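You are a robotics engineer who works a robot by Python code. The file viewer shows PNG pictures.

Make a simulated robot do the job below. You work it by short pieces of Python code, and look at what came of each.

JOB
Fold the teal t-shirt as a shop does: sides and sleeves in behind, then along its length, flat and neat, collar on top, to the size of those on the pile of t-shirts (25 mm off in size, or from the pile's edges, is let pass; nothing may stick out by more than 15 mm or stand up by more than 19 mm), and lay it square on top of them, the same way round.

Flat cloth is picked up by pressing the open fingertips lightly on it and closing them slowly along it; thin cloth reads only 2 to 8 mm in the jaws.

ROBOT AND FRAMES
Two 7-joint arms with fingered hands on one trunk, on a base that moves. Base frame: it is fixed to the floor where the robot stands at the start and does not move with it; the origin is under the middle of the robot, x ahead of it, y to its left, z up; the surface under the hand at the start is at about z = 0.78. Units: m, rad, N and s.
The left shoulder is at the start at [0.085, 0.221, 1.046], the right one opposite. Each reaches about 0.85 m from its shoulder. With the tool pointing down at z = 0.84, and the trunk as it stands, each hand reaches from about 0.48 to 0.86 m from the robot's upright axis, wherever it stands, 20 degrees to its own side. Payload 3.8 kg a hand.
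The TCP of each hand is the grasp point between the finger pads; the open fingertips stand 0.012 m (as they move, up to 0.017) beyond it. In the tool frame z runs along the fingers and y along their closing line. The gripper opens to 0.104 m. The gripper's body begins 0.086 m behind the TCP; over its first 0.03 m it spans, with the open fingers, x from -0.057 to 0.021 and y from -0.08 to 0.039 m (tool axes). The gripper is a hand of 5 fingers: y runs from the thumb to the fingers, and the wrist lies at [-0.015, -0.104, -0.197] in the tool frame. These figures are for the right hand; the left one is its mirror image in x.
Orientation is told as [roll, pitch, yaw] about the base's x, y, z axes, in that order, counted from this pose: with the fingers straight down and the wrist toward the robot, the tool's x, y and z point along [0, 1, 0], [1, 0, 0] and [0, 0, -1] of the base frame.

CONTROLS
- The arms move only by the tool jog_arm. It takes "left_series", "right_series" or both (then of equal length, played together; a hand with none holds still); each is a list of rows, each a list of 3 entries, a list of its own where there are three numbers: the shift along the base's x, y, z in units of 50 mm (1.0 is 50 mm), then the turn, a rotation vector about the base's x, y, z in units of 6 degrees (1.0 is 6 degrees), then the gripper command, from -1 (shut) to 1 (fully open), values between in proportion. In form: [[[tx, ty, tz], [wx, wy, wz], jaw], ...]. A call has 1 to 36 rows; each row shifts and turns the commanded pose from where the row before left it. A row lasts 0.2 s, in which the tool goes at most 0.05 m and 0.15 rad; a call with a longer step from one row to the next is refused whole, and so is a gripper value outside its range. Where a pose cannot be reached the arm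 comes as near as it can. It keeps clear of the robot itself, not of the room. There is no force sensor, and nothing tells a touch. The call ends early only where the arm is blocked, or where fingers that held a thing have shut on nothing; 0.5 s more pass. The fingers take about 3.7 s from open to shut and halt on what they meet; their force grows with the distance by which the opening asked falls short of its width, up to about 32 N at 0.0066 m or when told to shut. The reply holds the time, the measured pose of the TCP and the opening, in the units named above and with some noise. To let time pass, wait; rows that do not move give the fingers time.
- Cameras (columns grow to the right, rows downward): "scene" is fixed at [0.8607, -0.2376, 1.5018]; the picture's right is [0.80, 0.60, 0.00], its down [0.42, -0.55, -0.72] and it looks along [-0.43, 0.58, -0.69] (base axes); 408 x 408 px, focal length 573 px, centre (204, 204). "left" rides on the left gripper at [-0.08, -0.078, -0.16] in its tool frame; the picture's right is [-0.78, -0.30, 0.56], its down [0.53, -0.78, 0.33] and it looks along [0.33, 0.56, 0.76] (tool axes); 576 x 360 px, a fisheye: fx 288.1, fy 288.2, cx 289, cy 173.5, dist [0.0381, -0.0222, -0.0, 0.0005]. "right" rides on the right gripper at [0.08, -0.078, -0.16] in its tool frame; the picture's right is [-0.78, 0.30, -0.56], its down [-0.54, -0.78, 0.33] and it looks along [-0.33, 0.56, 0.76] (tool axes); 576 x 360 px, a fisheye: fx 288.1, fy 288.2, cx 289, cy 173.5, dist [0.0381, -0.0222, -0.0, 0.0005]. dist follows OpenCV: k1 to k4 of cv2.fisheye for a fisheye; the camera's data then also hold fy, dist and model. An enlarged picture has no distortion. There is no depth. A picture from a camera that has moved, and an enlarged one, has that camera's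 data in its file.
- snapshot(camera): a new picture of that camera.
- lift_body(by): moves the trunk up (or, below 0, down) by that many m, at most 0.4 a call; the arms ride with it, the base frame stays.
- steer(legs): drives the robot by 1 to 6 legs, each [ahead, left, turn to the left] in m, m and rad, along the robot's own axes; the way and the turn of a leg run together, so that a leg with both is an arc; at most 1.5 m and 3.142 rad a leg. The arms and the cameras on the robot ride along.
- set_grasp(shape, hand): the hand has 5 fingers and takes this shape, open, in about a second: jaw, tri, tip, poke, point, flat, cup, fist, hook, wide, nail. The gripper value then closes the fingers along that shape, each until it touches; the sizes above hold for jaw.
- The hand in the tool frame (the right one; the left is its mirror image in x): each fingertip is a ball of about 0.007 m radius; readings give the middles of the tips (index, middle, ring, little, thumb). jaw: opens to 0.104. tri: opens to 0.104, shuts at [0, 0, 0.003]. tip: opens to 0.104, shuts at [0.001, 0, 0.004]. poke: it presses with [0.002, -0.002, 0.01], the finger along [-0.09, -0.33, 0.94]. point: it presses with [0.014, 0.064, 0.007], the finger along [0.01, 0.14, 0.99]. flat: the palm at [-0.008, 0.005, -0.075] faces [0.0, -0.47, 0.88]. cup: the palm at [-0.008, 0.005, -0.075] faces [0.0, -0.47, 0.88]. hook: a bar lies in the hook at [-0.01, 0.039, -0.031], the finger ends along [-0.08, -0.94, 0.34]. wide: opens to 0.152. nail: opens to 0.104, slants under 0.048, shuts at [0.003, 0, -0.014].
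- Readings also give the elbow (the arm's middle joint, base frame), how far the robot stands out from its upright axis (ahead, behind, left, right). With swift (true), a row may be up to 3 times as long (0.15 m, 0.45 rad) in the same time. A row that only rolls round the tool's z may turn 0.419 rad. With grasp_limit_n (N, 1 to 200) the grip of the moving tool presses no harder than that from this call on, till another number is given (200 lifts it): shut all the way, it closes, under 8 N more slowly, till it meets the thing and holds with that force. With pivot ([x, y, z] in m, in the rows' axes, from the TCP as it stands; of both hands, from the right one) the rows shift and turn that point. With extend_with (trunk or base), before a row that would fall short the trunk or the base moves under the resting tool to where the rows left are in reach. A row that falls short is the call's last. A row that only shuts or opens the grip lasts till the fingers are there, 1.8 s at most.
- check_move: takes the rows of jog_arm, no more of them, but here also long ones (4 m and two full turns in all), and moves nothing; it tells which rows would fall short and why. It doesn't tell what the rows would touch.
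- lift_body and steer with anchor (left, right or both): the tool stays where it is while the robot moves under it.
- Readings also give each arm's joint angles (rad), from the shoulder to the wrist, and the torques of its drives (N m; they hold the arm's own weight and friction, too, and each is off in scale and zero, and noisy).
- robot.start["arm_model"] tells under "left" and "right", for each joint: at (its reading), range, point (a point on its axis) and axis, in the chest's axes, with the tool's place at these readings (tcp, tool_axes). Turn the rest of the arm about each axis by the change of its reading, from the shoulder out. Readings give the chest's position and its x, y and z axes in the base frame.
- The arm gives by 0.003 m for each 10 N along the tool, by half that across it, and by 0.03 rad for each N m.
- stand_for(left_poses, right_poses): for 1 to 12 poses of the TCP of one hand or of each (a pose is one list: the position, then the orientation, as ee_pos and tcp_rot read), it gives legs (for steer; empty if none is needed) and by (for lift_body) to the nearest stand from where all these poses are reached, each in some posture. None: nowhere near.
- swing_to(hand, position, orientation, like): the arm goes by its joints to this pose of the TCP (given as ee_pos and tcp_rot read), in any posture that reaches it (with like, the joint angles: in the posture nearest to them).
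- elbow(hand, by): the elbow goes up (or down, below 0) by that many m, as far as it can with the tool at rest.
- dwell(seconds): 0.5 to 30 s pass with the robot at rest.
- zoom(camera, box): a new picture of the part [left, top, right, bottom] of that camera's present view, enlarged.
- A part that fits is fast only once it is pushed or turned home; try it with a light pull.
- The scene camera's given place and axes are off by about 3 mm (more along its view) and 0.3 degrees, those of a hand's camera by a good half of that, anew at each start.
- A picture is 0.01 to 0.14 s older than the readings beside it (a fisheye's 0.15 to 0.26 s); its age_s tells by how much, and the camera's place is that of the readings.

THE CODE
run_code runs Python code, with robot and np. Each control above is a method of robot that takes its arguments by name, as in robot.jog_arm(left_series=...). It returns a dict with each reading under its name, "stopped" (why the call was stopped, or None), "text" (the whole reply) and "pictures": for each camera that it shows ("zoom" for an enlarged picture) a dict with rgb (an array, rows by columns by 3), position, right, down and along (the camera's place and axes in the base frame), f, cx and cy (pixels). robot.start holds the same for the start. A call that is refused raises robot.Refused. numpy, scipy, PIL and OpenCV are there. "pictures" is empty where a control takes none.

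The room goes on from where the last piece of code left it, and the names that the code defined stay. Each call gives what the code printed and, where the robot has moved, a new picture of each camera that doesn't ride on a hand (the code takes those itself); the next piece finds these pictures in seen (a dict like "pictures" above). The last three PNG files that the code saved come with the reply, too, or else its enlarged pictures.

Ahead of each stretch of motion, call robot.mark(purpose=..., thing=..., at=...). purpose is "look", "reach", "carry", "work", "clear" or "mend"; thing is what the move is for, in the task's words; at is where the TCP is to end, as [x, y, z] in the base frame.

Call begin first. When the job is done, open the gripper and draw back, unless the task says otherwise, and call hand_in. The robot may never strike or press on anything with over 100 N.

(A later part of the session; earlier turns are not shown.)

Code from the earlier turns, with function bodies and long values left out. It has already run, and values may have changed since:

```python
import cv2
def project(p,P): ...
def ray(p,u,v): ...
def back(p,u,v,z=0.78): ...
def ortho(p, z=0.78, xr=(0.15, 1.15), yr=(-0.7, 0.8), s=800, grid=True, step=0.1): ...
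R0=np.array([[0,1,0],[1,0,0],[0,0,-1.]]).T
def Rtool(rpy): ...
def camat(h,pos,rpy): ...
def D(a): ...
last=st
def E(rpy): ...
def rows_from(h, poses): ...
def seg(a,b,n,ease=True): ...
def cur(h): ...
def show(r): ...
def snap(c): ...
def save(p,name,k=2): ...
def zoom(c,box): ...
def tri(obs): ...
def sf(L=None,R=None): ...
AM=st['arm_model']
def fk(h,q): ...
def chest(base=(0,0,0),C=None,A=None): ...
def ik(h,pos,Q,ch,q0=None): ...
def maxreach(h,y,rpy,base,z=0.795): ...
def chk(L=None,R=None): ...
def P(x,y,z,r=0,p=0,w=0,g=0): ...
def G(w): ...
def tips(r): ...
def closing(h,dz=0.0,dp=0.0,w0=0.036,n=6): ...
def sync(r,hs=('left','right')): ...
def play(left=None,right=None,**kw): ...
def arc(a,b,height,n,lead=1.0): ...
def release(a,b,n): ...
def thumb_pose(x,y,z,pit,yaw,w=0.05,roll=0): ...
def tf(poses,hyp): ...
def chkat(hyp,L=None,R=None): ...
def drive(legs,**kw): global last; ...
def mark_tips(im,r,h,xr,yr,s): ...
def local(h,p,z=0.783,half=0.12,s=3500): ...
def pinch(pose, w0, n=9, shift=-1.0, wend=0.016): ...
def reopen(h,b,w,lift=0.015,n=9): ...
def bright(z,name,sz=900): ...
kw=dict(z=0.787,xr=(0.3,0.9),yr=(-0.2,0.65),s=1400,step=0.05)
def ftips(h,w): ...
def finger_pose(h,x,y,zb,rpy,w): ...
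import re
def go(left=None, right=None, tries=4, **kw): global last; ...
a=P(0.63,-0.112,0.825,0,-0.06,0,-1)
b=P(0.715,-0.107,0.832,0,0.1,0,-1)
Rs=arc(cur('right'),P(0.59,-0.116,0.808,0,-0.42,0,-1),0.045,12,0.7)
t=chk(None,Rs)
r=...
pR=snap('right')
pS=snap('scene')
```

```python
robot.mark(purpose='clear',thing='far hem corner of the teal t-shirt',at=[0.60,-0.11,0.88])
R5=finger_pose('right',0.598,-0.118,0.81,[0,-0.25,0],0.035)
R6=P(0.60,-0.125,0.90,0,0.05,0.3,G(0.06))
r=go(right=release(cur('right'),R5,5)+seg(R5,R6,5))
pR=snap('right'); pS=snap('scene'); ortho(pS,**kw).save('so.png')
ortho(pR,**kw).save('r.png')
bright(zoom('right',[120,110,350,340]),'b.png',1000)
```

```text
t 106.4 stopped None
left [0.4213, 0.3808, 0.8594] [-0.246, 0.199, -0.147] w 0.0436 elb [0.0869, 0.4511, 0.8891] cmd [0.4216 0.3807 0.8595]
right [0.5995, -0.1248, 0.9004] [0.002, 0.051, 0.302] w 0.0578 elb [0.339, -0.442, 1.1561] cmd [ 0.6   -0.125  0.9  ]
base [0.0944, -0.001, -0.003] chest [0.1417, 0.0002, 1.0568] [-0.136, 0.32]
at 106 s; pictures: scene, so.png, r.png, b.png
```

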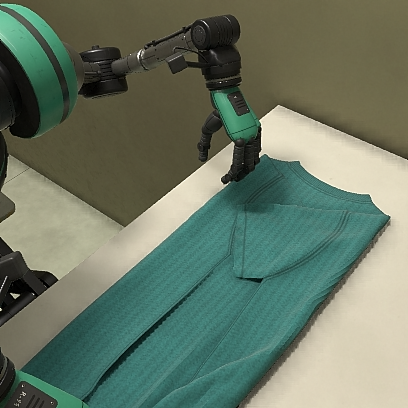

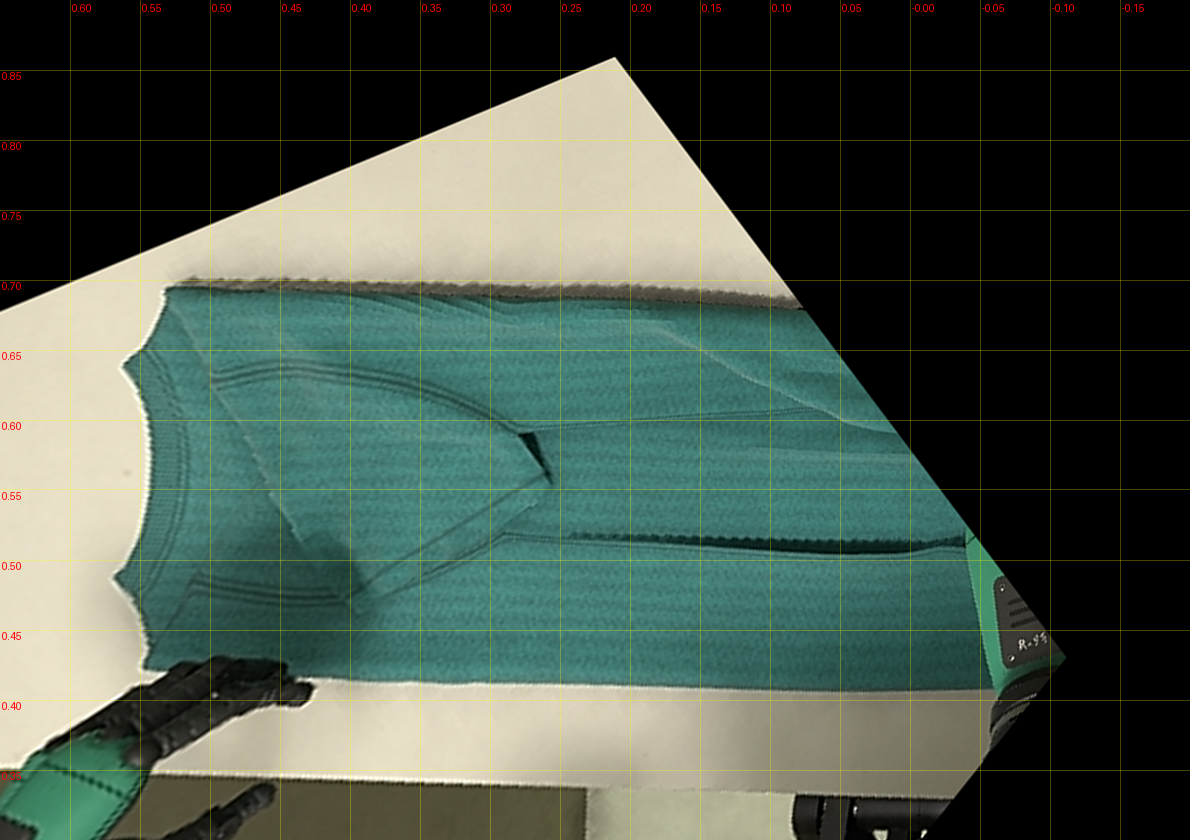

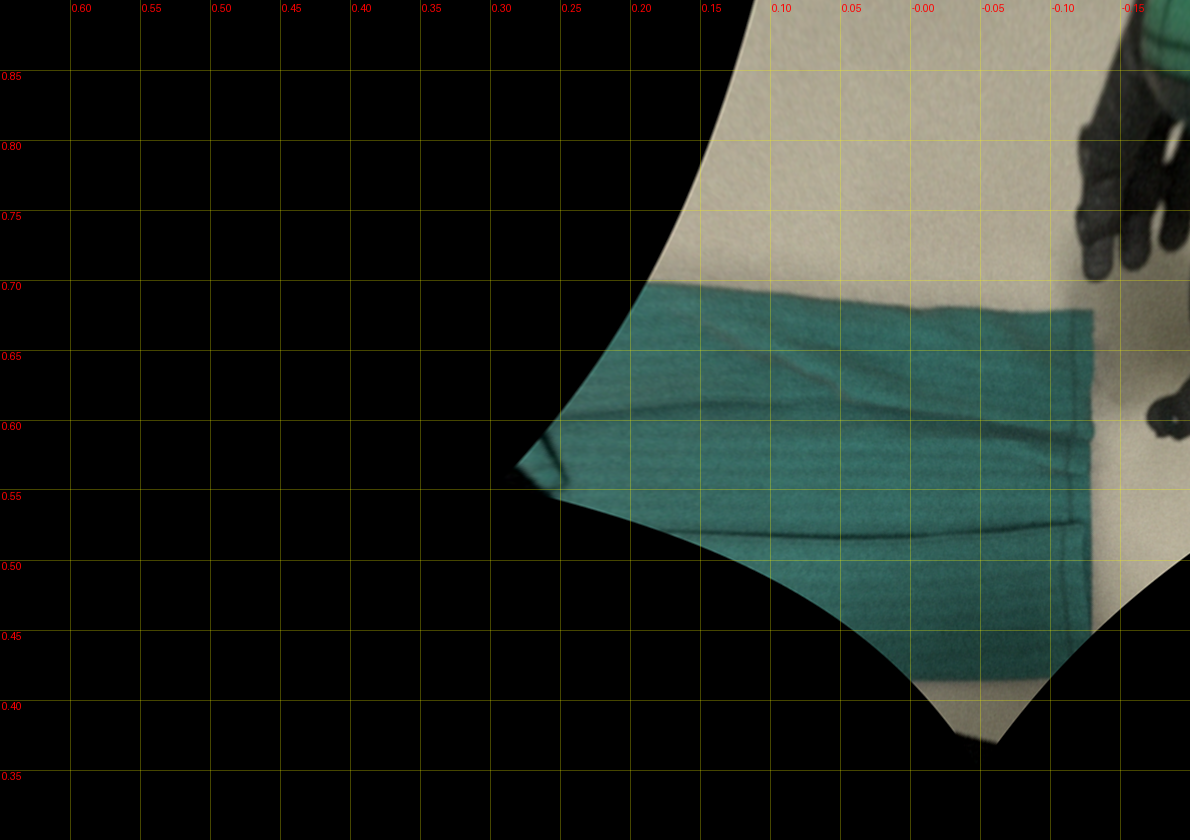

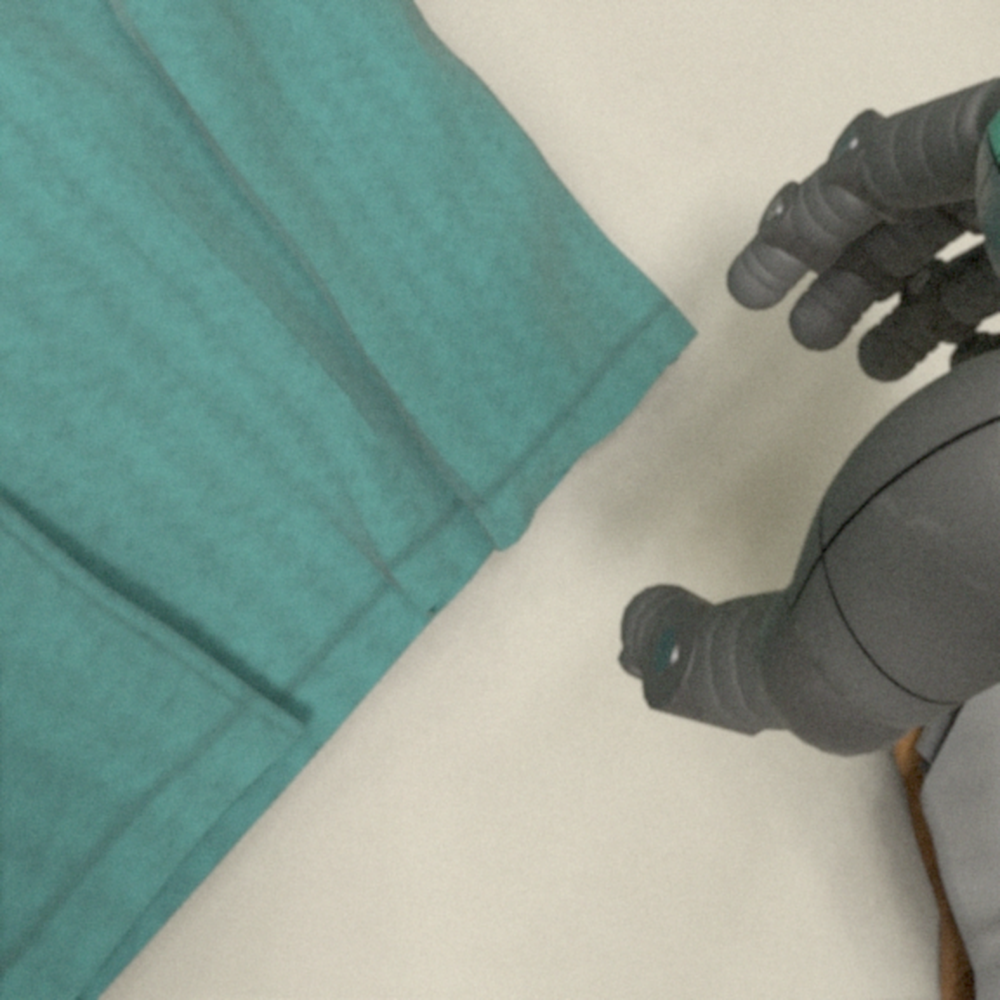

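```python
def step3(yl,yr,pe=0.6,n=6):
    L0=P(0.437,-0.082,0.795,0,0,yl); R0_=P(0.652,-0.082,0.795,0,0,yr)
    sl=np.sign(yl)
    L1=P(0.445,0.42,0.82,0,pe*sl,yl); R1=P(0.668,0.42,0.82,0,pe,yr)
    L=[P(0.437,-0.082,0.87,0,0,yl),L0]+arc(L0,L1,0.17,n,0.5)+[P(0.445,0.52,0.83,0,-0.15*sl,yl)]
    R=[P(0.652,-0.082,0.87,0,0,yr),R0_]+arc(R0_,R1,0.17,n,0.5)+[P(0.668,0.52,0.83,0,-0.15,yr)]
    return L,R
def short(t): 
    return 'OK' if t.startswith('every') else ' || '.join(re.sub(r'; (with extend|another|the last|no clear).*','',x)[:150] for x in t.split(' | '))
def chk2(hyp,L=None,R=None):
    try:
        t=play(left=tf(L,hyp) if L else None,right=tf(R,hyp) if R else None,check=True)
    except robot.Refused as e: return 'refused '+str(e)
    return short(' | '.join(l for l in t.split('\n') if 'fingertips at' not in l))
import time; t0=time.time()
for hyp in [(0.05,0.1,0.5),(0.08,0.05,0.8),(0.1,0.0,1.0),(0.1,0.1,0.8)]:
    for yl,yr in [(1.31,1.83),(-1.57,1.57)]:
        L,R=step3(yl,yr); print(hyp,yl,chk2(hyp,L,R))
print(time.time()-t0)
```

```text
(0.05, 0.1, 0.5) 1.31 left hand would fall short: row 1, 2, 3, 4, 5, 6, 7 (row 1: joint 4 at its end (1 is at the shoulder); short by 0.685 m and 0.925 rad || right hand would fall short: row 1, 2, 3, 4, 5, 6, 7, 8, 9 (row 1: joint 7 at its end (1 is at the shoulder); short by 0.224 m and 0.681 rad
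(0.05, 0.1, 0.5) -1.57 left hand would fall short: row 1, 2, 3, 4, 5 (row 1: joint 4 at its end (1 is at the shoulder); short by 0.655 m and 1.763 rad || right hand would fall short: row 1, 2, 3, 4, 5, 6, 7, 8, 9 (row 1: joint 7 at its end (1 is at the shoulder); short by 0.205 m and 0.471 rad
(0.08, 0.05, 0.8) 1.31 left hand would fall short: row 1, 2, 3, 4, 5, 6, 7, 8, 9 (row 1: joint 4 at its end (1 is at the shoulder); short by 0.706 m and 0.663 rad || right hand would fall short: row 1, 2, 3, 4, 5, 6, 7, 8, 9 (row 1: joint 7 at its end (1 is at the shoulder); short by 0.271 m and 0.454 rad
(0.08, 0.05, 0.8) -1.57 left hand would fall short: row 1, 2, 3, 4, 5 (row 1: joint 4 at its end (1 is at the shoulder); short by 0.679 m and 2.025 rad || right hand would fall short: row 1, 2, 3, 4, 5, 6, 7, 8, 9 (row 1: joint 7 at its end (1 is at the shoulder); short by 0.244 m and 0.262 rad
(0.1, 0.0, 1.0) 1.31 left hand would fall short: row 1, 2, 3, 4, 5, 6, 7, 8, 9 (row 1: joint 4 at its end (1 is at the shoulder); short by 0.698 m and 0.489 rad || right hand would fall short: row 1, 2, 3, 4, 5, 6, 7, 8, 9 (row 1: joint 4, 7 at its end (1 is at the shoulder); short by 0.283 m and 0.314 rad
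(0.1, 0.0, 1.0) -1.57 left hand would fall short: row 1, 2, 3, 4, 5, 7, 8, 9 (row 1: joint 4 at its end (1 is at the shoulder); short by 0.667 m and 2.199 rad || right hand would fall short: row 1, 2, 3, 4, 5, 6, 7, 8, 9 (row 1: joint 4, 7 at its end (1 is at the shoulder); short by 0.252 m and 0.14 rad
(0.1, 0.1, 0.8) 1.31 left hand would fall short: row 1, 2, 3, 4, 5, 6, 7, 8, 9 (row 1: joint 4 at its end (1 is at the shoulder); short by 0.74 m and 0.663 rad || right hand would fall short: row 1, 2, 3, 4, 5, 6, 7, 8, 9 (row 1: joint 7 at its end (1 is at the shoulder); short by 0.303 m and 0.471 rad
(0.1, 0.1, 0.8) -1.57 left hand would fall short: row 1, 2, 3, 4, 5, 6 (row 1: joint 4 at its end (1 is at the shoulder); short by 0.716 m and 2.059 rad || right hand would fall short: row 1, 2, 3, 4, 5, 6, 7, 8, 9 (row 1: joint 7 at its end (1 is at the shoulder); short by 0.278 m and 0.279 rad
6.309441089630127
at 106 s; pictures: scene
```

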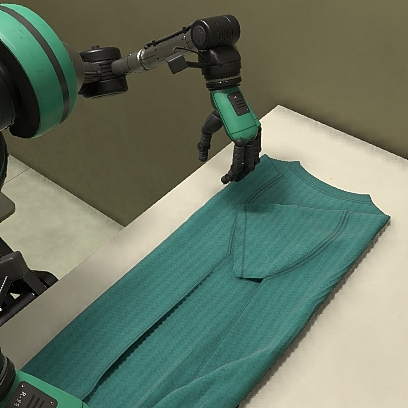

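```python
def rod(a,t):
    c,s=np.cos(t),np.sin(t); K=np.array([[0,-a[2],a[1]],[a[2],0,-a[0]],[-a[1],a[0],0]]); return np.eye(3)+s*K+(1-c)*K@K
MD={h:dict(ax=np.array([np.array(a)/np.linalg.norm(a) for a in AM[h]['axis']]),pt=np.array(AM[h]['point']),at=np.array(AM[h]['at']),rg=np.array(AM[h]['range']),tcp=np.array(AM[h]['tcp']),ta=np.array(AM[h]['tool_axes']).T) for h in ['left','right']}
def fkj(h,q):
    m=MD[h]; R=np.eye(3); t=np.zeros(3); pts=np.zeros((7,3)); axs=np.zeros((7,3))
    for i in range(7):
        pts[i]=R@m['pt'][i]+t; axs[i]=R@m['ax'][i]
        Ri=rod(m['ax'][i],q[i]-m['at'][i]); t=R@(m['pt'][i]-Ri@m['pt'][i])+t; R=R@Ri
    p=R@m['tcp']+t
    return p,R@m['ta'],pts,np.vstack([np.cross(axs,p-pts).T,axs.T*0.25])
def ik2(h,pose,ch,q0,it=25,null=0.15):
    C,A=ch; pos=A.T@(pose[0]-C); Rt=A.T@pose[1].as_matrix()@R0; rg=MD[h]['rg']; q=np.array(q0,float)
    lo,hi=rg[:,0]+.04,rg[:,1]-.04
    for k_ in range(it):
        p,R,pts,J=fkj(h,q); e=np.r_[pos-p,0.25*cv2.Rodrigues(Rt@R.T)[0].ravel()]
        n=np.linalg.norm(e)
        if n<3e-4 and k_>3: break
        if n>0.1: e*=0.1/n
        free=np.ones(7)
        for _ in range(2):
            Jf=J*free; Ji=Jf.T@np.linalg.inv(Jf@Jf.T+1e-4*np.eye(6)); dq=Ji@e
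            g=np.maximum(0,0.45-(q-lo))-np.maximum(0,0.45-(hi-q)); g[3]=0
            dq+=(np.diag(free)-Ji@Jf)@g*null
            bad=((q+dq<lo)&(q<=lo+1e-6))|((q+dq>hi)&(q>=hi-1e-6))
            if not bad.any(): break
            free[bad]=0
        q=np.clip(q+np.clip(dq,-.4,.4),lo,hi)
    p,R,pts,J=fkj(h,q); e=np.r_[pos-p,0.25*cv2.Rodrigues(Rt@R.T)[0].ravel()]
    return q,np.linalg.norm(e),pts@A.T+C
rng=np.random.default_rng(0)
def seeds(h,pose,ch,n=25):
    out=[]; rg=MD[h]['rg']
    for i in range(n):
        q,e,pts=ik2(h,pose,ch,rg[:,0]+(rg[:,1]-rg[:,0])*rng.uniform(.1,.9,7),it=50)
        if e<1e-3 and all(np.abs(q-o[0]).max()>0.5 for o in out): out.append((q,pts))
    return out
def track(h,poses,ch,q):
    E_=[];Q=[];PT=[]
    for p in poses:
        q,e,pts=ik2(h,p,ch,q); E_.append(e);Q.append(q);PT.append(pts)
    return np.array(E_),np.array(Q),np.array(PT)
np.set_printoptions(precision=2,suppress=True,linewidth=200)
print(last['left_joint angles'],last['right_joint angles'])
t0=time.time()
for hyp in [(0.05,0.1,0.0),(0.05,0.1,0.5),(0.0,0.0,0.8)]:
    ch=chest(hyp)
    for h,yaw in [('left',1.4),('left',-1.57),('right',1.57),('right',-1.57)]:
        L,R=step3(yaw,yaw,0.4*(1 if h=='left' else np.sign(yaw)),10); S=(L if h=='left' else R)[1:]
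        print(hyp,h,yaw)
        for q,pts in seeds(h,S[0],ch,14):
            e,Q,PT=track(h,S,ch,q)
            print('   ',q,'maxerr',round(e.max(),3),'at',e.argmax(),'elb',pts[3],'minz',PT[:,3,2].min().round(2))
print(time.time()-t0)
```

```text
[-0.351, 0.812, 1.054, 2.344, 1.496, -1.703, 0.134] [2.52, 0.937, -2.126, 2.171, -1.731, 0.99, -2.161]
(0.05, 0.1, 0.0) left 1.4
(0.05, 0.1, 0.0) left -1.57
    [ 1.18  0.09 -1.14  1.77  1.05 -1.34 -0.16] maxerr 0.0 at 11 elb [0.38 0.32 0.88] minz 0.88
    [ 0.63 -0.34 -0.69  1.77  0.45 -1.78 -0.61] maxerr 0.0 at 3 elb [0.25 0.2  0.8 ] minz 0.8
    [ 2.57 -0.2  -2.36  1.77  0.34  0.22  1.86] maxerr 0.0 at 5 elb [0.36 0.24 1.22] minz 1.02
    [ 2.35 -0.02 -2.17  1.77 -0.87  0.3   2.86] maxerr 0.0 at 0 elb [0.4  0.29 1.17] minz 1.03
    [ 0.71 -0.26 -0.74  1.77 -2.58  1.73  2.62] maxerr 0.0 at 5 elb [0.27 0.23 0.81] minz 0.81
(0.05, 0.1, 0.0) right 1.57
    [ 1.21  0.56 -0.62  1.25 -1.67  1.63  1.99] maxerr 0.346 at 11 elb [ 0.36 -0.26  0.91] minz 0.92
    [ 1.12  0.43 -0.38  1.25  1.26 -1.76 -1.17] maxerr 0.321 at 11 elb [ 0.36 -0.23  0.89] minz 0.89
    [-0.92  2.53  0.73  1.25 -0.31  1.    1.58] maxerr 0.599 at 10 elb [ 0.38 -0.27  1.12] minz 1.1
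    [ 2.27 -0.28  2.53  1.25  1.36  1.42  0.84] maxerr 0.658 at 10 elb [ 0.4  -0.06  1.14] minz 0.86
    [ 2.13  0.68 -2.24  1.25  2.65 -1.03 -1.47] maxerr 0.209 at 10 elb [ 0.37 -0.29  1.1 ] minz 1.0
    [-0.94  2.51  0.77  1.25  2.79 -1.01 -1.54] maxerr 0.592 at 9 elb [ 0.37 -0.28  1.11] minz 1.09
(0.05, 0.1, 0.0) right -1.57
    [ 1.82  0.43 -1.71  1.33  1.18 -1.93  2.43] maxerr 0.441 at 10 elb [ 0.41 -0.22  1.04] minz 1.05
    [ 1.85  0.42 -1.75  1.33 -1.92  1.91 -0.7 ] maxerr 0.384 at 11 elb [ 0.41 -0.21  1.04] minz 0.96
    [ 2.25  0.21 -2.4   1.33 -1.36  1.52 -0.68] maxerr 0.384 at 11 elb [ 0.41 -0.16  1.14] minz 0.96
(0.05, 0.1, 0.5) left 1.4
(0.05, 0.1, 0.5) left -1.57
(0.05, 0.1, 0.5) right 1.57
    [ 1.98 -0.06  1.85  1.68  1.75  1.86  0.5 ] maxerr 0.085 at 6 elb [0.49 0.08 1.08] minz 1.02
    [ 0.99  1.72 -0.96  1.68 -0.84  1.08  1.82] maxerr 0.019 at 10 elb [ 0.37 -0.31  1.07] minz 1.0
    [-0.17  2.38 -0.52  1.68  0.35  0.9   1.02] maxerr 0.224 at 8 elb [ 0.43 -0.19  1.22] minz 1.08
    [ 0.93  1.72 -0.91  1.68  2.32 -1.07 -1.33] maxerr 0.019 at 10 elb [ 0.37 -0.31  1.07] minz 1.0
    [ 0.41  0.7   0.54  1.68 -1.85  1.95  2.01] maxerr 0.02 at 10 elb [ 0.38 -0.2   0.84] minz 0.85
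    [ 1.91 -0.08  1.79  1.68 -1.32 -1.92 -2.63] maxerr 0.085 at 6 elb [0.49 0.08 1.06] minz 1.02
    [ 0.39  0.72  0.53  1.68  1.32 -1.92 -1.13] maxerr 0.02 at 10 elb [ 0.37 -0.21  0.84] minz 0.85
    [ 0.14  2.03 -0.45  1.68 -0.3   0.9   1.47] maxerr 0.224 at 8 elb [ 0.4  -0.27  1.16] minz 1.08
    [ 2.5   1.73 -2.29  1.68  2.06 -1.24 -1.21] maxerr 0.03 at 10 elb [ 0.36 -0.31  1.01] minz 1.02
(0.05, 0.1, 0.5) right -1.57
    [ 0.88 -0.29  0.6   1.87 -1.32 -1.87  0.97] maxerr 0.293 at 11 elb [0.36 0.09 0.83] minz 0.83
    [ 2.01  1.3  -1.92  1.87 -1.9   1.95 -0.54] maxerr 0.18 at 11 elb [ 0.45 -0.24  1.05] minz 1.05
    [-0.36  2.39  0.1   1.87 -1.39  1.37 -0.5 ] maxerr 0.33 at 11 elb [ 0.46 -0.16  1.2 ] minz 1.09
    [ 2.47 -0.36  2.46  1.87  0.16  0.72 -1.47] maxerr 0.321 at 11 elb [0.4  0.14 1.19] minz 0.94
    [ 0.82 -0.2   0.52  1.87  1.92  1.96 -2.15] maxerr 0.321 at 11 elb [0.36 0.07 0.81] minz 0.82
    [-0.43  2.15  0.31  1.87  1.57 -1.58  2.66] maxerr 0.33 at 11 elb [ 0.46 -0.2   1.16] minz 1.09
    [ 1.96  1.31 -1.87  1.87  1.23 -1.96  2.59] maxerr 0.18 at 11 elb [ 0.45 -0.24  1.05] minz 1.05
(0.0, 0.0, 0.8) left 1.4
(0.0, 0.0, 0.8) left -1.57
(0.0, 0.0, 0.8) right 1.57
    [2.56 0.41 2.17 1.67 1.22 1.28 0.62] maxerr 0.194 at 10 elb [ 0.46 -0.04  1.2 ] minz 0.98
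    [ 0.05  2.29 -0.79  1.67 -2.8  -0.85 -2.04] maxerr 0.275 at 10 elb [ 0.43 -0.21  1.21] minz 1.09
    [ 1.46  1.89 -1.46  1.67  2.3  -1.03 -1.25] maxerr 0.286 at 11 elb [ 0.38 -0.33  1.07] minz 1.04
    [ 2.37  1.95 -2.06  1.67 -1.19  1.26  2.05] maxerr 0.294 at 11 elb [ 0.37 -0.34  0.99] minz 0.99
    [ 0.25  0.71  0.81  1.67  1.25 -1.91 -1.08] maxerr 0.173 at 11 elb [ 0.38 -0.23  0.84] minz 0.85
    [-0.22  2.48 -0.83  1.67  0.76  0.99  0.83] maxerr 0.102 at 11 elb [ 0.44 -0.14  1.23] minz 1.08
    [ 0.27  0.7   0.82  1.67 -1.91  1.92  2.06] maxerr 0.292 at 11 elb [ 0.38 -0.22  0.84] minz 0.84
(0.0, 0.0, 0.8) right -1.57
    [-0.25  1.93  0.14  1.78 -1.62  1.71 -0.46] maxerr 0.294 at 11 elb [ 0.47 -0.23  1.12] minz 1.09
    [-0.96  1.67  1.05  1.78  1.27 -1.97  2.64] maxerr 0.294 at 11 elb [ 0.46 -0.25  1.05] minz 1.05
    [ 2.16  1.47 -2.07  1.78 -1.87  1.97 -0.5 ] maxerr 0.546 at 11 elb [ 0.46 -0.25  1.05] minz 1.05
    [-0.27  2.42 -0.2   1.78  1.95 -1.27  2.61] maxerr 0.294 at 11 elb [ 0.45 -0.13  1.22] minz 1.09
    [ 2.18  1.47 -2.09  1.78  1.27 -1.97  2.64] maxerr 0.495 at 11 elb [ 0.46 -0.25  1.05] minz 1.05
    [ 0.93 -0.08  0.74  1.78  1.86  1.95 -2.07] maxerr 0.388 at 11 elb [0.35 0.05 0.83] minz 0.83
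    [-0.3   1.85  0.25  1.78  1.45 -1.79  2.68] maxerr 0.294 at 11 elb [ 0.47 -0.24  1.1 ] minz 1.09
    [-0.97  1.67  1.06  1.78 -1.87  1.97 -0.5 ] maxerr 0.294 at 11 elb [ 0.46 -0.25  1.05] minz 1.05
4.477721214294434
at 106 s; pictures: none, as the robot has not moved
```

```python
qL0=np.array([1.4,0.5,-1.2,1.9,1.5,-1.6,0.3]); qR0=np.array(last['right_joint angles'])
def yrange(h,x,yaw,hyp,pit=0,z=0.795,q0=None):
    ch=chest(hyp); ok=[]
    # start from a comfortable pose in front of the shoulder
    s=1 if h=='left' else -1; Rz=E([0,0,hyp[2]]); p0=Rz.apply([0.55,0.1*s,0.9])+np.array([hyp[0],hyp[1],0])
    q,e,_=ik2(h,(p0,Rz,0),ch,qL0 if h=='left' else qR0,it=60)
    ys=np.arange(-0.3,0.62,0.04); ym=hyp[1]+0.42; i0=np.abs(ys-ym).argmin()
    for p in seg((p0,Rz,0),P(x,ys[i0],z,0,pit,yaw),6): q,e,_=ik2(h,p,ch,q)
    res={}
    for rng_ in (range(i0,len(ys)),range(i0,-1,-1)):
        qq=q
        for i in rng_:
            qq,e,pts=ik2(h,P(x,ys[i],z,0,pit,yaw),ch,qq); res[i]=(e,qq,pts)
            if e>0.02: break
    good=[ys[i] for i in sorted(res) if res[i][0]<0.002]
    return (round(good[0],2),round(good[-1],2)) if good else None
t0=time.time()
for th in [0.6,0.8,1.0,1.2]:
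  for bx in [0.02,0.1]:
    hyp=(bx,0,th)
    print(hyp,'L',[ (yw,yrange('left',0.44,yw,hyp)) for yw in (1.0,1.3,1.57)],'R',[(yw,yrange('right',0.655,yw,hyp)) for yw in (1.3,1.57,1.8)])
print(time.time()-t0)
```

```text
(0.02, 0, 0.6) L [(1.0, (np.float64(0.06), np.float64(0.58))), (1.3, (np.float64(0.1), np.float64(0.58))), (1.57, (np.float64(0.1), np.float64(0.58)))] R [(1.3, None), (1.57, None), (1.8, None)]
(0.1, 0, 0.6) L [(1.0, (np.float64(0.06), np.float64(0.58))), (1.3, (np.float64(0.06), np.float64(0.58))), (1.57, (np.float64(0.1), np.float64(0.58)))] R [(1.3, (np.float64(0.18), np.float64(0.38))), (1.57, None), (1.8, None)]
(0.02, 0, 0.8) L [(1.0, (np.float64(0.14), np.float64(0.58))), (1.3, (np.float64(0.18), np.float64(0.58))), (1.57, (np.float64(0.22), np.float64(0.58)))] R [(1.3, None), (1.57, None), (1.8, None)]
(0.1, 0, 0.8) L [(1.0, (np.float64(0.1), np.float64(0.58))), (1.3, (np.float64(0.14), np.float64(0.58))), (1.57, (np.float64(0.14), np.float64(0.58)))] R [(1.3, (np.float64(0.18), np.float64(0.46))), (1.57, None), (1.8, None)]
(0.02, 0, 1.0) L [(1.0, (np.float64(0.22), np.float64(0.58))), (1.3, (np.float64(0.26), np.float64(0.58))), (1.57, (np.float64(0.3), np.float64(0.58)))] R [(1.3, None), (1.57, None), (1.8, None)]
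(0.1, 0, 1.0) L [(1.0, (np.float64(0.14), np.float64(0.58))), (1.3, (np.float64(0.18), np.float64(0.58))), (1.57, (np.float64(0.22), np.float64(0.58)))] R [(1.3, (np.float64(0.18), np.float64(0.54))), (1.57, None), (1.8, None)]
(0.02, 0, 1.2) L [(1.0, (np.float64(0.34), np.float64(0.54))), (1.3, None), (1.57, None)] R [(1.3, None), (1.57, None), (1.8, None)]
(0.1, 0, 1.2) L [(1.0, (np.float64(0.22), np.float64(0.58))), (1.3, (np.float64(0.26), np.float64(0.58))), (1.57, (np.float64(0.3), np.float64(0.58)))] R [(1.3, (np.float64(0.22), np.float64(0.58))), (1.57, None), (1.8, None)]
2.2928059101104736
at 106 s; pictures: none, as the robot has not moved
```

```python
qR0=np.array([1.9,0.9,-1.7,1.9,1.2,-1.1,0.9])
for th in [0.0,0.3,0.5,0.7,0.9]:
  for bx in [0.02,0.1]:
    hyp=(bx,0,th)
    f=lambda t: None if t is None else (float(t[0]),float(t[1]))
    print(hyp,'L',[ (yw,f(yrange('left',0.44,yw,hyp))) for yw in (-1.57,1.0,1.3,1.57)],'R',[(yw,f(yrange('right',0.655,yw,hyp))) for yw in (1.3,1.57,1.8)])
for x,p in [(0.90,0),(0.90,-0.3),(0.92,0),(0.90,0.2)]:
    print(x,p,sf([[x,-0.29,0.84,0,p,-0.3]],[[x,-0.51,0.84,0,p,0]]))
```

```text
(0.02, 0, 0.0) L [(-1.57, (-0.3, 0.58)), (1.0, (-0.14, 0.58)), (1.3, (-0.1, 0.58)), (1.57, (0.22, 0.58))] R [(1.3, None), (1.57, None), (1.8, None)]
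(0.1, 0, 0.0) L [(-1.57, (-0.3, 0.58)), (1.0, None), (1.3, (0.46, 0.58)), (1.57, (0.42, 0.58))] R [(1.3, None), (1.57, None), (1.8, None)]
(0.02, 0, 0.3) L [(-1.57, (-0.22, 0.58)), (1.0, (-0.02, 0.58)), (1.3, (-0.02, 0.58)), (1.57, (0.02, 0.58))] R [(1.3, None), (1.57, None), (1.8, None)]
(0.1, 0, 0.3) L [(-1.57, (-0.22, 0.58)), (1.0, (-0.02, 0.58)), (1.3, (-0.02, 0.58)), (1.57, (0.22, 0.58))] R [(1.3, (-0.3, 0.38)), (1.57, None), (1.8, None)]
(0.02, 0, 0.5) L [(-1.57, (-0.14, 0.54)), (1.0, (0.02, 0.58)), (1.3, (0.06, 0.58)), (1.57, (0.06, 0.58))] R [(1.3, None), (1.57, None), (1.8, None)]
(0.1, 0, 0.5) L [(-1.57, (-0.14, 0.58)), (1.0, (0.02, 0.58)), (1.3, (0.06, 0.58)), (1.57, (0.1, 0.58))] R [(1.3, (-0.3, 0.42)), (1.57, (-0.3, 0.42)), (1.8, None)]
(0.02, 0, 0.7) L [(-1.57, (-0.02, 0.46)), (1.0, (0.1, 0.58)), (1.3, (0.14, 0.58)), (1.57, (0.14, 0.58))] R [(1.3, (-0.3, 0.42)), (1.57, (-0.3, 0.42)), (1.8, None)]
(0.1, 0, 0.7) L [(-1.57, (-0.1, 0.54)), (1.0, (0.06, 0.58)), (1.3, (0.1, 0.58)), (1.57, (0.1, 0.58))] R [(1.3, (-0.3, 0.5)), (1.57, (-0.3, 0.46)), (1.8, (-0.3, 0.46))]
(0.02, 0, 0.9) L [(-1.57, None), (1.0, (0.18, 0.58)), (1.3, (0.22, 0.58)), (1.57, (0.26, 0.58))] R [(1.3, (-0.3, 0.5)), (1.57, (-0.3, 0.46)), (1.8, (-0.3, 0.46))]
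(0.1, 0, 0.9) L [(-1.57, (-0.02, 0.5)), (1.0, (0.1, 0.58)), (1.3, (0.14, 0.58)), (1.57, (0.18, 0.58))] R [(1.3, (-0.3, 0.54)), (1.57, (-0.3, 0.54)), (1.8, (-0.3, 0.5))]
0.9 0 legs: [[0.075, -0.375, 0.0]]
by: 0.0
0.9 -0.3 legs: [[0.075, -0.375, 0.0]]
by: 0.0
0.92 0 legs: [[0.075, -0.375, 0.0]]
by: 0.0
0.9 0.2 legs: None
by: None
at 106 s; pictures: scene
```

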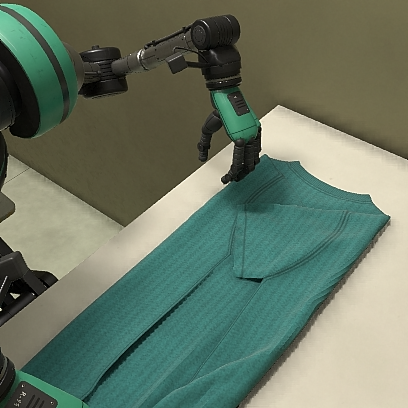

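```python
def rel(hyp,x,y,z,r=0,p=0,w=0,g=0):
    Rz=E([0,0,hyp[2]]); return (Rz.apply([x,y,z])+np.array([hyp[0],hyp[1],0]),Rz*E([r,p,w]),g)
for hyp in [(0.1,0.05,0.5),(0.05,0.03,0.5),(0.05,-0.03,0.5),(0.05,-0.03,0.7),(0.02,-0.05,0.7),(0.08,-0.05,0.6)]:
    yl=-1.57
    L0=P(0.437,-0.082,0.795,0,0,yl); L1=P(0.445,0.36,0.82,0,-0.4,yl)
    L=[rel(hyp,0.52,0.25,0.92,0,0,-0.6),rel(hyp,0.48,0.0,0.9,0,0,-1.4),P(0.437,-0.082,0.85,0,0,yl),L0]+arc(L0,L1,0.2,6,0.5)
    print(hyp,'-90',chk2(hyp,L))
for hyp in [(0.1,-0.17,0.5),(0.05,-0.2,0.5),(0.1,-0.2,0.7),(0.05,-0.25,0.7),(0.1,-0.25,0.7),(0.1,-0.25,0.9)]:
    yl=1.25
    L0=P(0.437,-0.082,0.795,0,0,yl); L1=P(0.445,0.25,0.82,0,0.4,yl)
    L=[rel(hyp,0.52,0.25,0.92,0,0,0.2),rel(hyp,0.52,0.05,0.9,0,0,0.5),P(0.437,-0.082,0.85,0,0,yl),L0]+arc(L0,L1,0.25,6,0.5)
    print(hyp,'+72',chk2(hyp,L))
```

```text
(0.1, 0.05, 0.5) -90 left hand would fall short: row 3, 4, 5, 6, 7 (row 3: joint 1, 2 at its end (1 is at the shoulder); short by 0.292 m and 0.524 rad
(0.05, 0.03, 0.5) -90 left hand would fall short: row 3, 4, 5, 6, 7, 8 (row 3: joint 1, 2 at its end (1 is at the shoulder); short by 0.277 m and 0.524 rad
(0.05, -0.03, 0.5) -90 left hand would fall short: row 3, 4, 5, 6, 7, 10 (row 3: joint 1, 2 at its end (1 is at the shoulder); short by 0.217 m and 0.524 rad
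(0.05, -0.03, 0.7) -90 left hand would fall short: row 3, 4, 5, 6, 7, 8, 9, 10 (row 3: joint 1, 2 at its end (1 is at the shoulder); short by 0.294 m and 0.698 rad
(0.02, -0.05, 0.7) -90 left hand would fall short: row 3, 4, 5, 6, 7, 8, 9, 10 (row 3: joint 2 at its end (1 is at the shoulder); short by 0.285 m and 0.716 rad
(0.08, -0.05, 0.6) -90 left hand would fall short: row 3, 4, 5, 6, 7, 10 (row 3: joint 1, 2 at its end (1 is at the shoulder); short by 0.227 m and 0.576 rad
(0.1, -0.17, 0.5) +72 left hand would fall short: row 2, 3, 4, 5, 6, 7 (row 2: joint 2 at its end (1 is at the shoulder); short by 0.023 m and 0.035 rad
(0.05, -0.2, 0.5) +72 left hand would fall short: row 2, 3, 4, 5, 6, 7 (row 2: joint 2 at its end (1 is at the shoulder); short by 0.023 m and 0.035 rad
(0.1, -0.2, 0.7) +72 left hand would fall short: row 2, 3, 4, 5, 6, 7, 8 (row 2: joint 2 at its end (1 is at the shoulder); short by 0.023 m and 0.035 rad
(0.05, -0.25, 0.7) +72 left hand would fall short: row 2, 3, 4, 5, 6, 7, 8, 9, 10 (row 2: joint 2 at its end (1 is at the shoulder); short by 0.023 m and 0.035 rad
(0.1, -0.25, 0.7) +72 left hand would fall short: row 2, 3, 4, 5, 6, 7, 8 (row 2: joint 2 at its end (1 is at the shoulder); short by 0.023 m and 0.035 rad
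(0.1, -0.25, 0.9) +72 left hand would fall short: row 2, 3, 4, 5, 6, 7, 8, 9, 10 (row 2: joint 2 at its end (1 is at the shoulder); short by 0.023 m and 0.035 rad
at 106 s; pictures: scene
```

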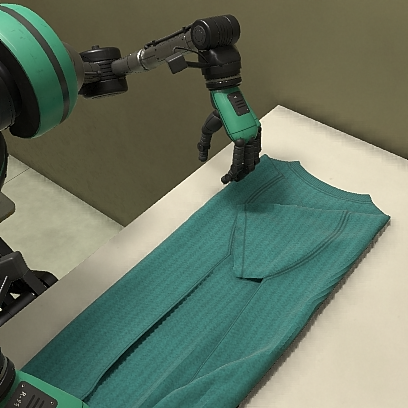

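```python
def pl(poses): return [list(map(float,np.r_[p,R.as_euler('xyz')])) for p,R,g in poses]
def feas(hyp,L=None,R=None):
    t=sf(pl(tf(L,hyp)) if L else None,pl(tf(R,hyp)) if R else None).replace('\n',' ')
    return 'OK' if t.startswith('legs: []') and t.endswith('by: 0.0') else t
t0=time.time()
for hyp in [(0.1,0.05,0.5),(0.05,0.03,0.5),(0.05,-0.03,0.5),(0.05,-0.03,0.7),(0.08,-0.1,0.6),(0.05,0.05,0.3),(0.1,0.05,0.2)]:
    print(hyp,'-90',feas(hyp,[P(0.437,-0.082,0.795,0,0,-1.57)]))
for hyp in [(0.1,-0.17,0.5),(0.05,-0.2,0.5),(0.1,-0.2,0.7),(0.05,-0.25,0.7),(0.1,-0.25,0.7),(0.1,-0.25,0.9)]:
    print(hyp,'+72',feas(hyp,[P(0.437,-0.082,0.795,0,0,1.25)]))
print(time.time()-t0)
```

```text
(0.1, 0.05, 0.5) -90 OK
(0.05, 0.03, 0.5) -90 OK
(0.05, -0.03, 0.5) -90 OK
(0.05, -0.03, 0.7) -90 legs: [] by: -0.1
(0.08, -0.1, 0.6) -90 OK
(0.05, 0.05, 0.3) -90 OK
(0.1, 0.05, 0.2) -90 OK
(0.1, -0.17, 0.5) +72 OK
(0.05, -0.2, 0.5) +72 OK
(0.1, -0.2, 0.7) +72 OK
(0.05, -0.25, 0.7) +72 OK
(0.1, -0.25, 0.7) +72 OK
(0.1, -0.25, 0.9) +72 OK
1.7809643745422363
at 106 s; pictures: scene
```

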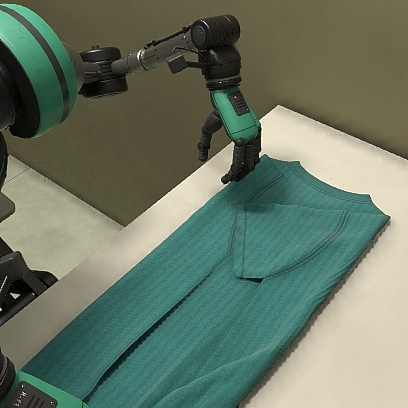

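```python
S1=(0.10,-0.20,0.7); S2=(0.10,0.07,0.7); S3=(0.18,-0.33,0.0)
def margin(h,Q):
    rg=MD[h]['rg']; return np.minimum(Q-rg[:,0],rg[:,1]-Q).min(0)
def fullpath(h):
    x0,x1,yaw,yf,yawf=(0.437,0.445,1.25,-0.29,-0.3) if h=='left' else (0.652,0.668,1.62,-0.51,0.05)
    A=[P(x0,-0.082,0.875,0,0,yaw),P(x0,-0.082,0.795,0,0,yaw),P(x0,0.03,0.965,0,0.2,yaw)]
    B=[P(x1,0.30,0.965,0,0.2,yaw),P(x1,0.42,0.82,0,0.5,yaw),P(x1,0.52,0.82,0,-0.15,yaw),P(x1,0.35,0.9,0,0,yaw),P(x1,0.19,0.80,0,0,yaw),P(x1,0.3,1.0,0,0,yaw),P(x1,0.35,1.2,0,0,yaw)]
    Cc=[P(0.62,yf,1.2,0,0,yawf),P(0.75,yf,1.08,0,0,yawf),P(0.90,yf,0.85,0,0,yawf)]
    out=[]
    for S,W in ((S1,A),(S2,B),(S3,Cc)):
        b=last['robot x, y, heading']; Rz=E([0,0,-S[2]])
        out+=[(Rz.apply(p-np.array([S[0],S[1],0])),Rz*R,g) for p,R,g in W]
    dense=[out[0]]
    for a,b in zip(out[:-1],out[1:]): dense+=seg(a,b,4,False)
    return dense
ch=chest((0,0,0))
for h in ['left','right']:
    S=fullpath(h); print(h, np.array(last[h+'_joint angles']))
    for q,pts in seeds(h,S[0],ch,40):
        e,Q,PT=track(h,S,ch,q)
        print('  ',q,'err',round(e.max(),3),'at',e.argmax(),'elb',pts[3],'minz',PT[:,3,2].min().round(2),'marg',margin(h,Q))
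```

```text
left [-0.35  0.81  1.05  2.34  1.5  -1.7   0.13]
   [ 2.42 -0.23 -1.75  1.86  1.69 -1.67  2.54] err 0.0 at 4 elb [0.32 0.13 1.19] minz 1.07 marg [0.16 0.07 0.36 0.46 1.02 0.05 0.36]
   [ 2.27 -0.21 -1.68  1.86 -1.57  1.81 -0.59] err 0.0 at 0 elb [0.34 0.13 1.16] minz 1.07 marg [0.16 0.09 0.36 0.46 0.78 0.05 0.46]
right [ 2.52  0.94 -2.13  2.17 -1.73  0.99 -2.16]
   [ 1.58  1.43 -1.22  1.99 -1.32  1.07  2.73] err 0.165 at 40 elb [ 0.16 -0.51  1.04] minz 1.01 marg [0.04 0.6  0.04 0.52 1.38 0.17 0.04]
   [-0.54  1.75  0.82  2.    1.96 -0.93 -0.46] err 0.165 at 36 elb [ 0.15 -0.5   1.08] minz 1.07 marg [0.04 0.04 0.72 0.52 0.53 0.21 2.12]
   [-0.02  2.52 -0.11  1.99  0.13  0.54  1.74] err 0.117 at 40 elb [ 0.18 -0.39  1.26] minz 1.08 marg [0.04 0.04 0.92 0.52 1.4  0.52 0.04]
   [-0.04  2.09  0.14  1.99 -0.74  0.66  2.41] err 0.117 at 40 elb [ 0.16 -0.47  1.18] minz 1.08 marg [0.04 0.04 0.92 0.52 1.4  0.52 0.04]
   [ 2.78 -0.3   2.52  1.99  1.43  1.2   0.93] err 0.129 at 40 elb [ 0.27 -0.15  1.26] minz 1.09 marg [0.04 0.04 0.04 0.5  1.22 0.16 0.35]
   [ 0.87  1.27 -0.41  1.99 -1.48  1.26  2.77] err 0.273 at 48 elb [ 0.16 -0.5   0.98] minz 0.94 marg [0.26 0.38 0.04 0.04 0.93 0.04 0.04]
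   [ 0.7   0.61  0.11  2.    1.18 -1.86 -0.46] err 0.0 at 40 elb [ 0.21 -0.39  0.84] minz 0.84 marg [0.55 0.56 0.97 0.52 1.21 0.06 2.09]
   [ 0.72  0.51  0.16  1.99 -2.04  1.94  2.64] err 0.273 at 48 elb [ 0.22 -0.37  0.83] minz 0.83 marg [0.26 0.38 0.04 0.04 0.77 0.04 0.04]
   [ 1.66  1.43 -1.31  1.99  1.83 -1.06 -0.41] err 0.0 at 40 elb [ 0.15 -0.51  1.04] minz 0.99 marg [0.4  0.6  0.84 0.52 1.03 0.15 2.11]
   [-1.07  1.71  1.39  2.    1.88 -1.01 -0.43] err 0.165 at 36 elb [ 0.15 -0.51  1.06] minz 1.06 marg [0.04 0.04 0.72 0.52 0.53 0.21 2.12]
   [-0.08  1.98  0.24  1.99  2.25 -0.73 -0.63] err 0.165 at 36 elb [ 0.15 -0.49  1.15] minz 1.07 marg [0.04 0.04 0.72 0.52 0.46 0.21 2.12]
   [ 2.76 -0.32  2.5   1.99 -1.69 -1.22 -2.22] err 0.129 at 40 elb [ 0.27 -0.15  1.26] minz 1.09 marg [0.04 0.04 0.04 0.5  0.54 0.16 0.62]
   [ 2.07  1.43 -1.74  2.   -1.27  1.01  2.71] err 0.165 at 40 elb [ 0.15 -0.51  1.06] minz 1.05 marg [0.04 0.57 0.04 0.52 1.52 0.17 0.04]
at 106 s; pictures: none, as the robot has not moved
```

```python
def leg_to(S):
    b=last['robot x, y, heading']; th=S[2]-b[2]; d=E([0,0,-b[2]-th/2]).apply([S[0]-b[0],S[1]-b[1],0])[:2]
    if abs(th)>1e-3: d=d*(th/2)/np.sin(th/2)
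    return [float(d[0]),float(d[1]),float(th)]
S1=(0.10,-0.22,0.65)
robot.mark(purpose='reach',thing='hem corners of the teal t-shirt',at=[0.652,-0.082,0.795])
print(leg_to(S1)); r=drive([leg_to(S1)]); print(r['stands out'])
def chnow(): return np.array(last['chest position']),np.array(last['chest axes']).T
ch=chnow()
Lh=P(0.437,-0.082,0.875,0,0,1.25); Rh=P(0.652,-0.082,0.875,0,0,1.62)
sol={}
for h,T,q0 in [('right',Rh,[1.66,1.43,-1.31,1.99,1.83,-1.06,-0.41]),('left',Lh,[2.35,-0.2,-1.7,1.86,1.69,-1.67,2.54])]:
    q,e,pts=ik2(h,T,ch,q0,it=60); sol[h]=q; print(h,q,e,pts[3]); qa=np.array(last[h+'_joint angles']); print(' from',qa)
    for t in np.linspace(0,1,9):
        p,R,pts,J=fkj(h,qa+(q-qa)*t); print('   ',ch[1]@p+ch[0],'z axis',ch[1]@R[:,2],'elb',ch[1]@pts[3]+ch[0])
```

```text
[-0.06546465137210367, -0.21318791622122985, 0.653]
t 108.7 stopped None
left [0.1239, 0.2875, 0.8588] [-0.248, 0.199, 0.515] w 0.0436 elb [-0.1829, 0.1359, 0.889] cmd [0.12 0.29 0.86]
right [0.5748, -0.002, 0.8999] [0.0, 0.05, 0.963] w 0.058 elb [0.564, -0.4129, 1.156] cmd [ 0.57 -0.    0.9 ]
base [0.1013, -0.2153, 0.659] chest [0.1366, -0.1845, 1.0566] [-0.137, 0.32]
[0.58, 0.38, 0.52, 0.51]
right [ 1.67  1.31 -1.31  1.94  1.79 -1.07 -0.38] 1.3298343534304722e-10 [ 0.55 -0.49  1.04]
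 from [ 2.52  0.94 -2.13  2.17 -1.73  0.99 -2.16]
    [ 0.58 -0.    0.9 ] z axis [-0.03 -0.04 -1.  ] elb [ 0.56 -0.41  1.16]
    [0.49 0.05 0.94] z axis [-0.61  0.26 -0.75] elb [ 0.57 -0.42  1.14]
    [0.46 0.09 1.02] z axis [-0.81  0.57 -0.16] elb [ 0.57 -0.42  1.12]
    [0.52 0.11 1.1 ] z axis [-0.5   0.76  0.41] elb [ 0.57 -0.43  1.1 ]
    [0.62 0.1  1.13] z axis [0.14 0.78 0.61] elb [ 0.57 -0.44  1.08]
    [0.72 0.07 1.09] z axis [0.71 0.62 0.33] elb [ 0.57 -0.45  1.07]
    [0.76 0.02 1.  ] z axis [ 0.89  0.38 -0.25] elb [ 0.57 -0.47  1.05]
    [ 0.73 -0.04  0.91] z axis [ 0.59  0.15 -0.79] elb [ 0.56 -0.48  1.04]
    [ 0.65 -0.08  0.87] z axis [ 0.  0. -1.] elb [ 0.55 -0.49  1.04]
left [ 2.41 -0.16 -1.77  1.91  1.68 -1.68  2.56] 2.5741824664907186e-05 [0.27 0.1  1.2 ]
 from [-0.35  0.81  1.05  2.35  1.5  -1.7   0.13]
    [0.12 0.29 0.86] z axis [-0.05 -0.31 -0.95] elb [-0.18  0.14  0.89]
    [0.22 0.25 0.86] z axis [ 0.18 -0.59 -0.78] elb [-0.12  0.15  0.83]
    [0.31 0.18 0.91] z axis [ 0.21 -0.81 -0.55] elb [-0.03  0.17  0.81]
    [0.38 0.1  0.97] z axis [ 0.07 -0.92 -0.4 ] elb [0.06 0.2  0.82]
    [ 0.41 -0.01  1.03] z axis [-0.14 -0.91 -0.38] elb [0.15 0.21 0.86]
    [ 0.4  -0.11  1.04] z axis [-0.3  -0.82 -0.49] elb [0.22 0.21 0.94]
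    [ 0.39 -0.18  0.99] z axis [-0.34 -0.65 -0.68] elb [0.26 0.19 1.03]
    [ 0.4  -0.17  0.92] z axis [-0.23 -0.39 -0.89] elb [0.28 0.16 1.12]
    [ 0.44 -0.08  0.87] z axis [ 0. -0. -1.] elb [0.27 0.1  1.2 ]
at 109 s; pictures: scene
```

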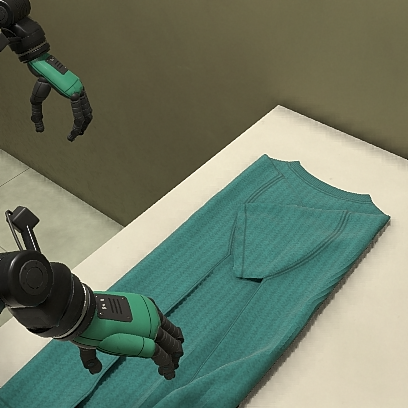

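```python
def swing(h,T,like):
    global last
    r=robot.swing_to(hand=h,position=list(map(float,T[0])),orientation=list(map(float,T[1].as_euler('xyz'))),like=list(map(float,like)))
    last=r; sync(r,[h]); show(r); print(r[h+'_joint angles']); return r
try:
    r=swing('right',Rh,sol['right'])
    if not r['stopped']: r=swing('left',Lh,sol['left'])
except robot.Refused as e: print('refused',e)
pL=snap('left'); pR=snap('right'); save(pL,'l.png'); save(pR,'r.png')
```

```text
t 113.7 stopped None
left [0.1244, 0.2864, 0.8595] [-0.246, 0.199, 0.515] w 0.0436 elb [-0.183, 0.137, 0.8899] cmd [0.12 0.29 0.86]
right [0.6517, -0.0826, 0.8745] [0.002, 0.002, 1.62] w 0.058 elb [0.5532, -0.491, 1.035] cmd [ 0.65 -0.08  0.87]
base [0.1013, -0.2152, 0.659] chest [0.137, -0.1862, 1.0569] [-0.137, 0.32]
[1.649, 1.306, -1.286, 1.943, 1.787, -1.079, -0.375]
t 118.8 stopped None
left [0.4371, -0.0825, 0.8746] [0.002, 0.002, 1.253] w 0.0436 elb [0.2781, 0.1182, 1.1662] cmd [ 0.44 -0.08  0.87]
right [0.652, -0.0824, 0.8745] [0.002, 0.002, 1.62] w 0.058 elb [0.553, -0.49, 1.0351] cmd [ 0.65 -0.08  0.87]
base [0.1013, -0.2152, 0.659] chest [0.1372, -0.1861, 1.0564] [-0.137, 0.32]
[2.286, -0.129, -1.712, 1.916, 1.59, -1.791, 2.566]
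at 119 s; pictures: scene, l.png, r.png
```

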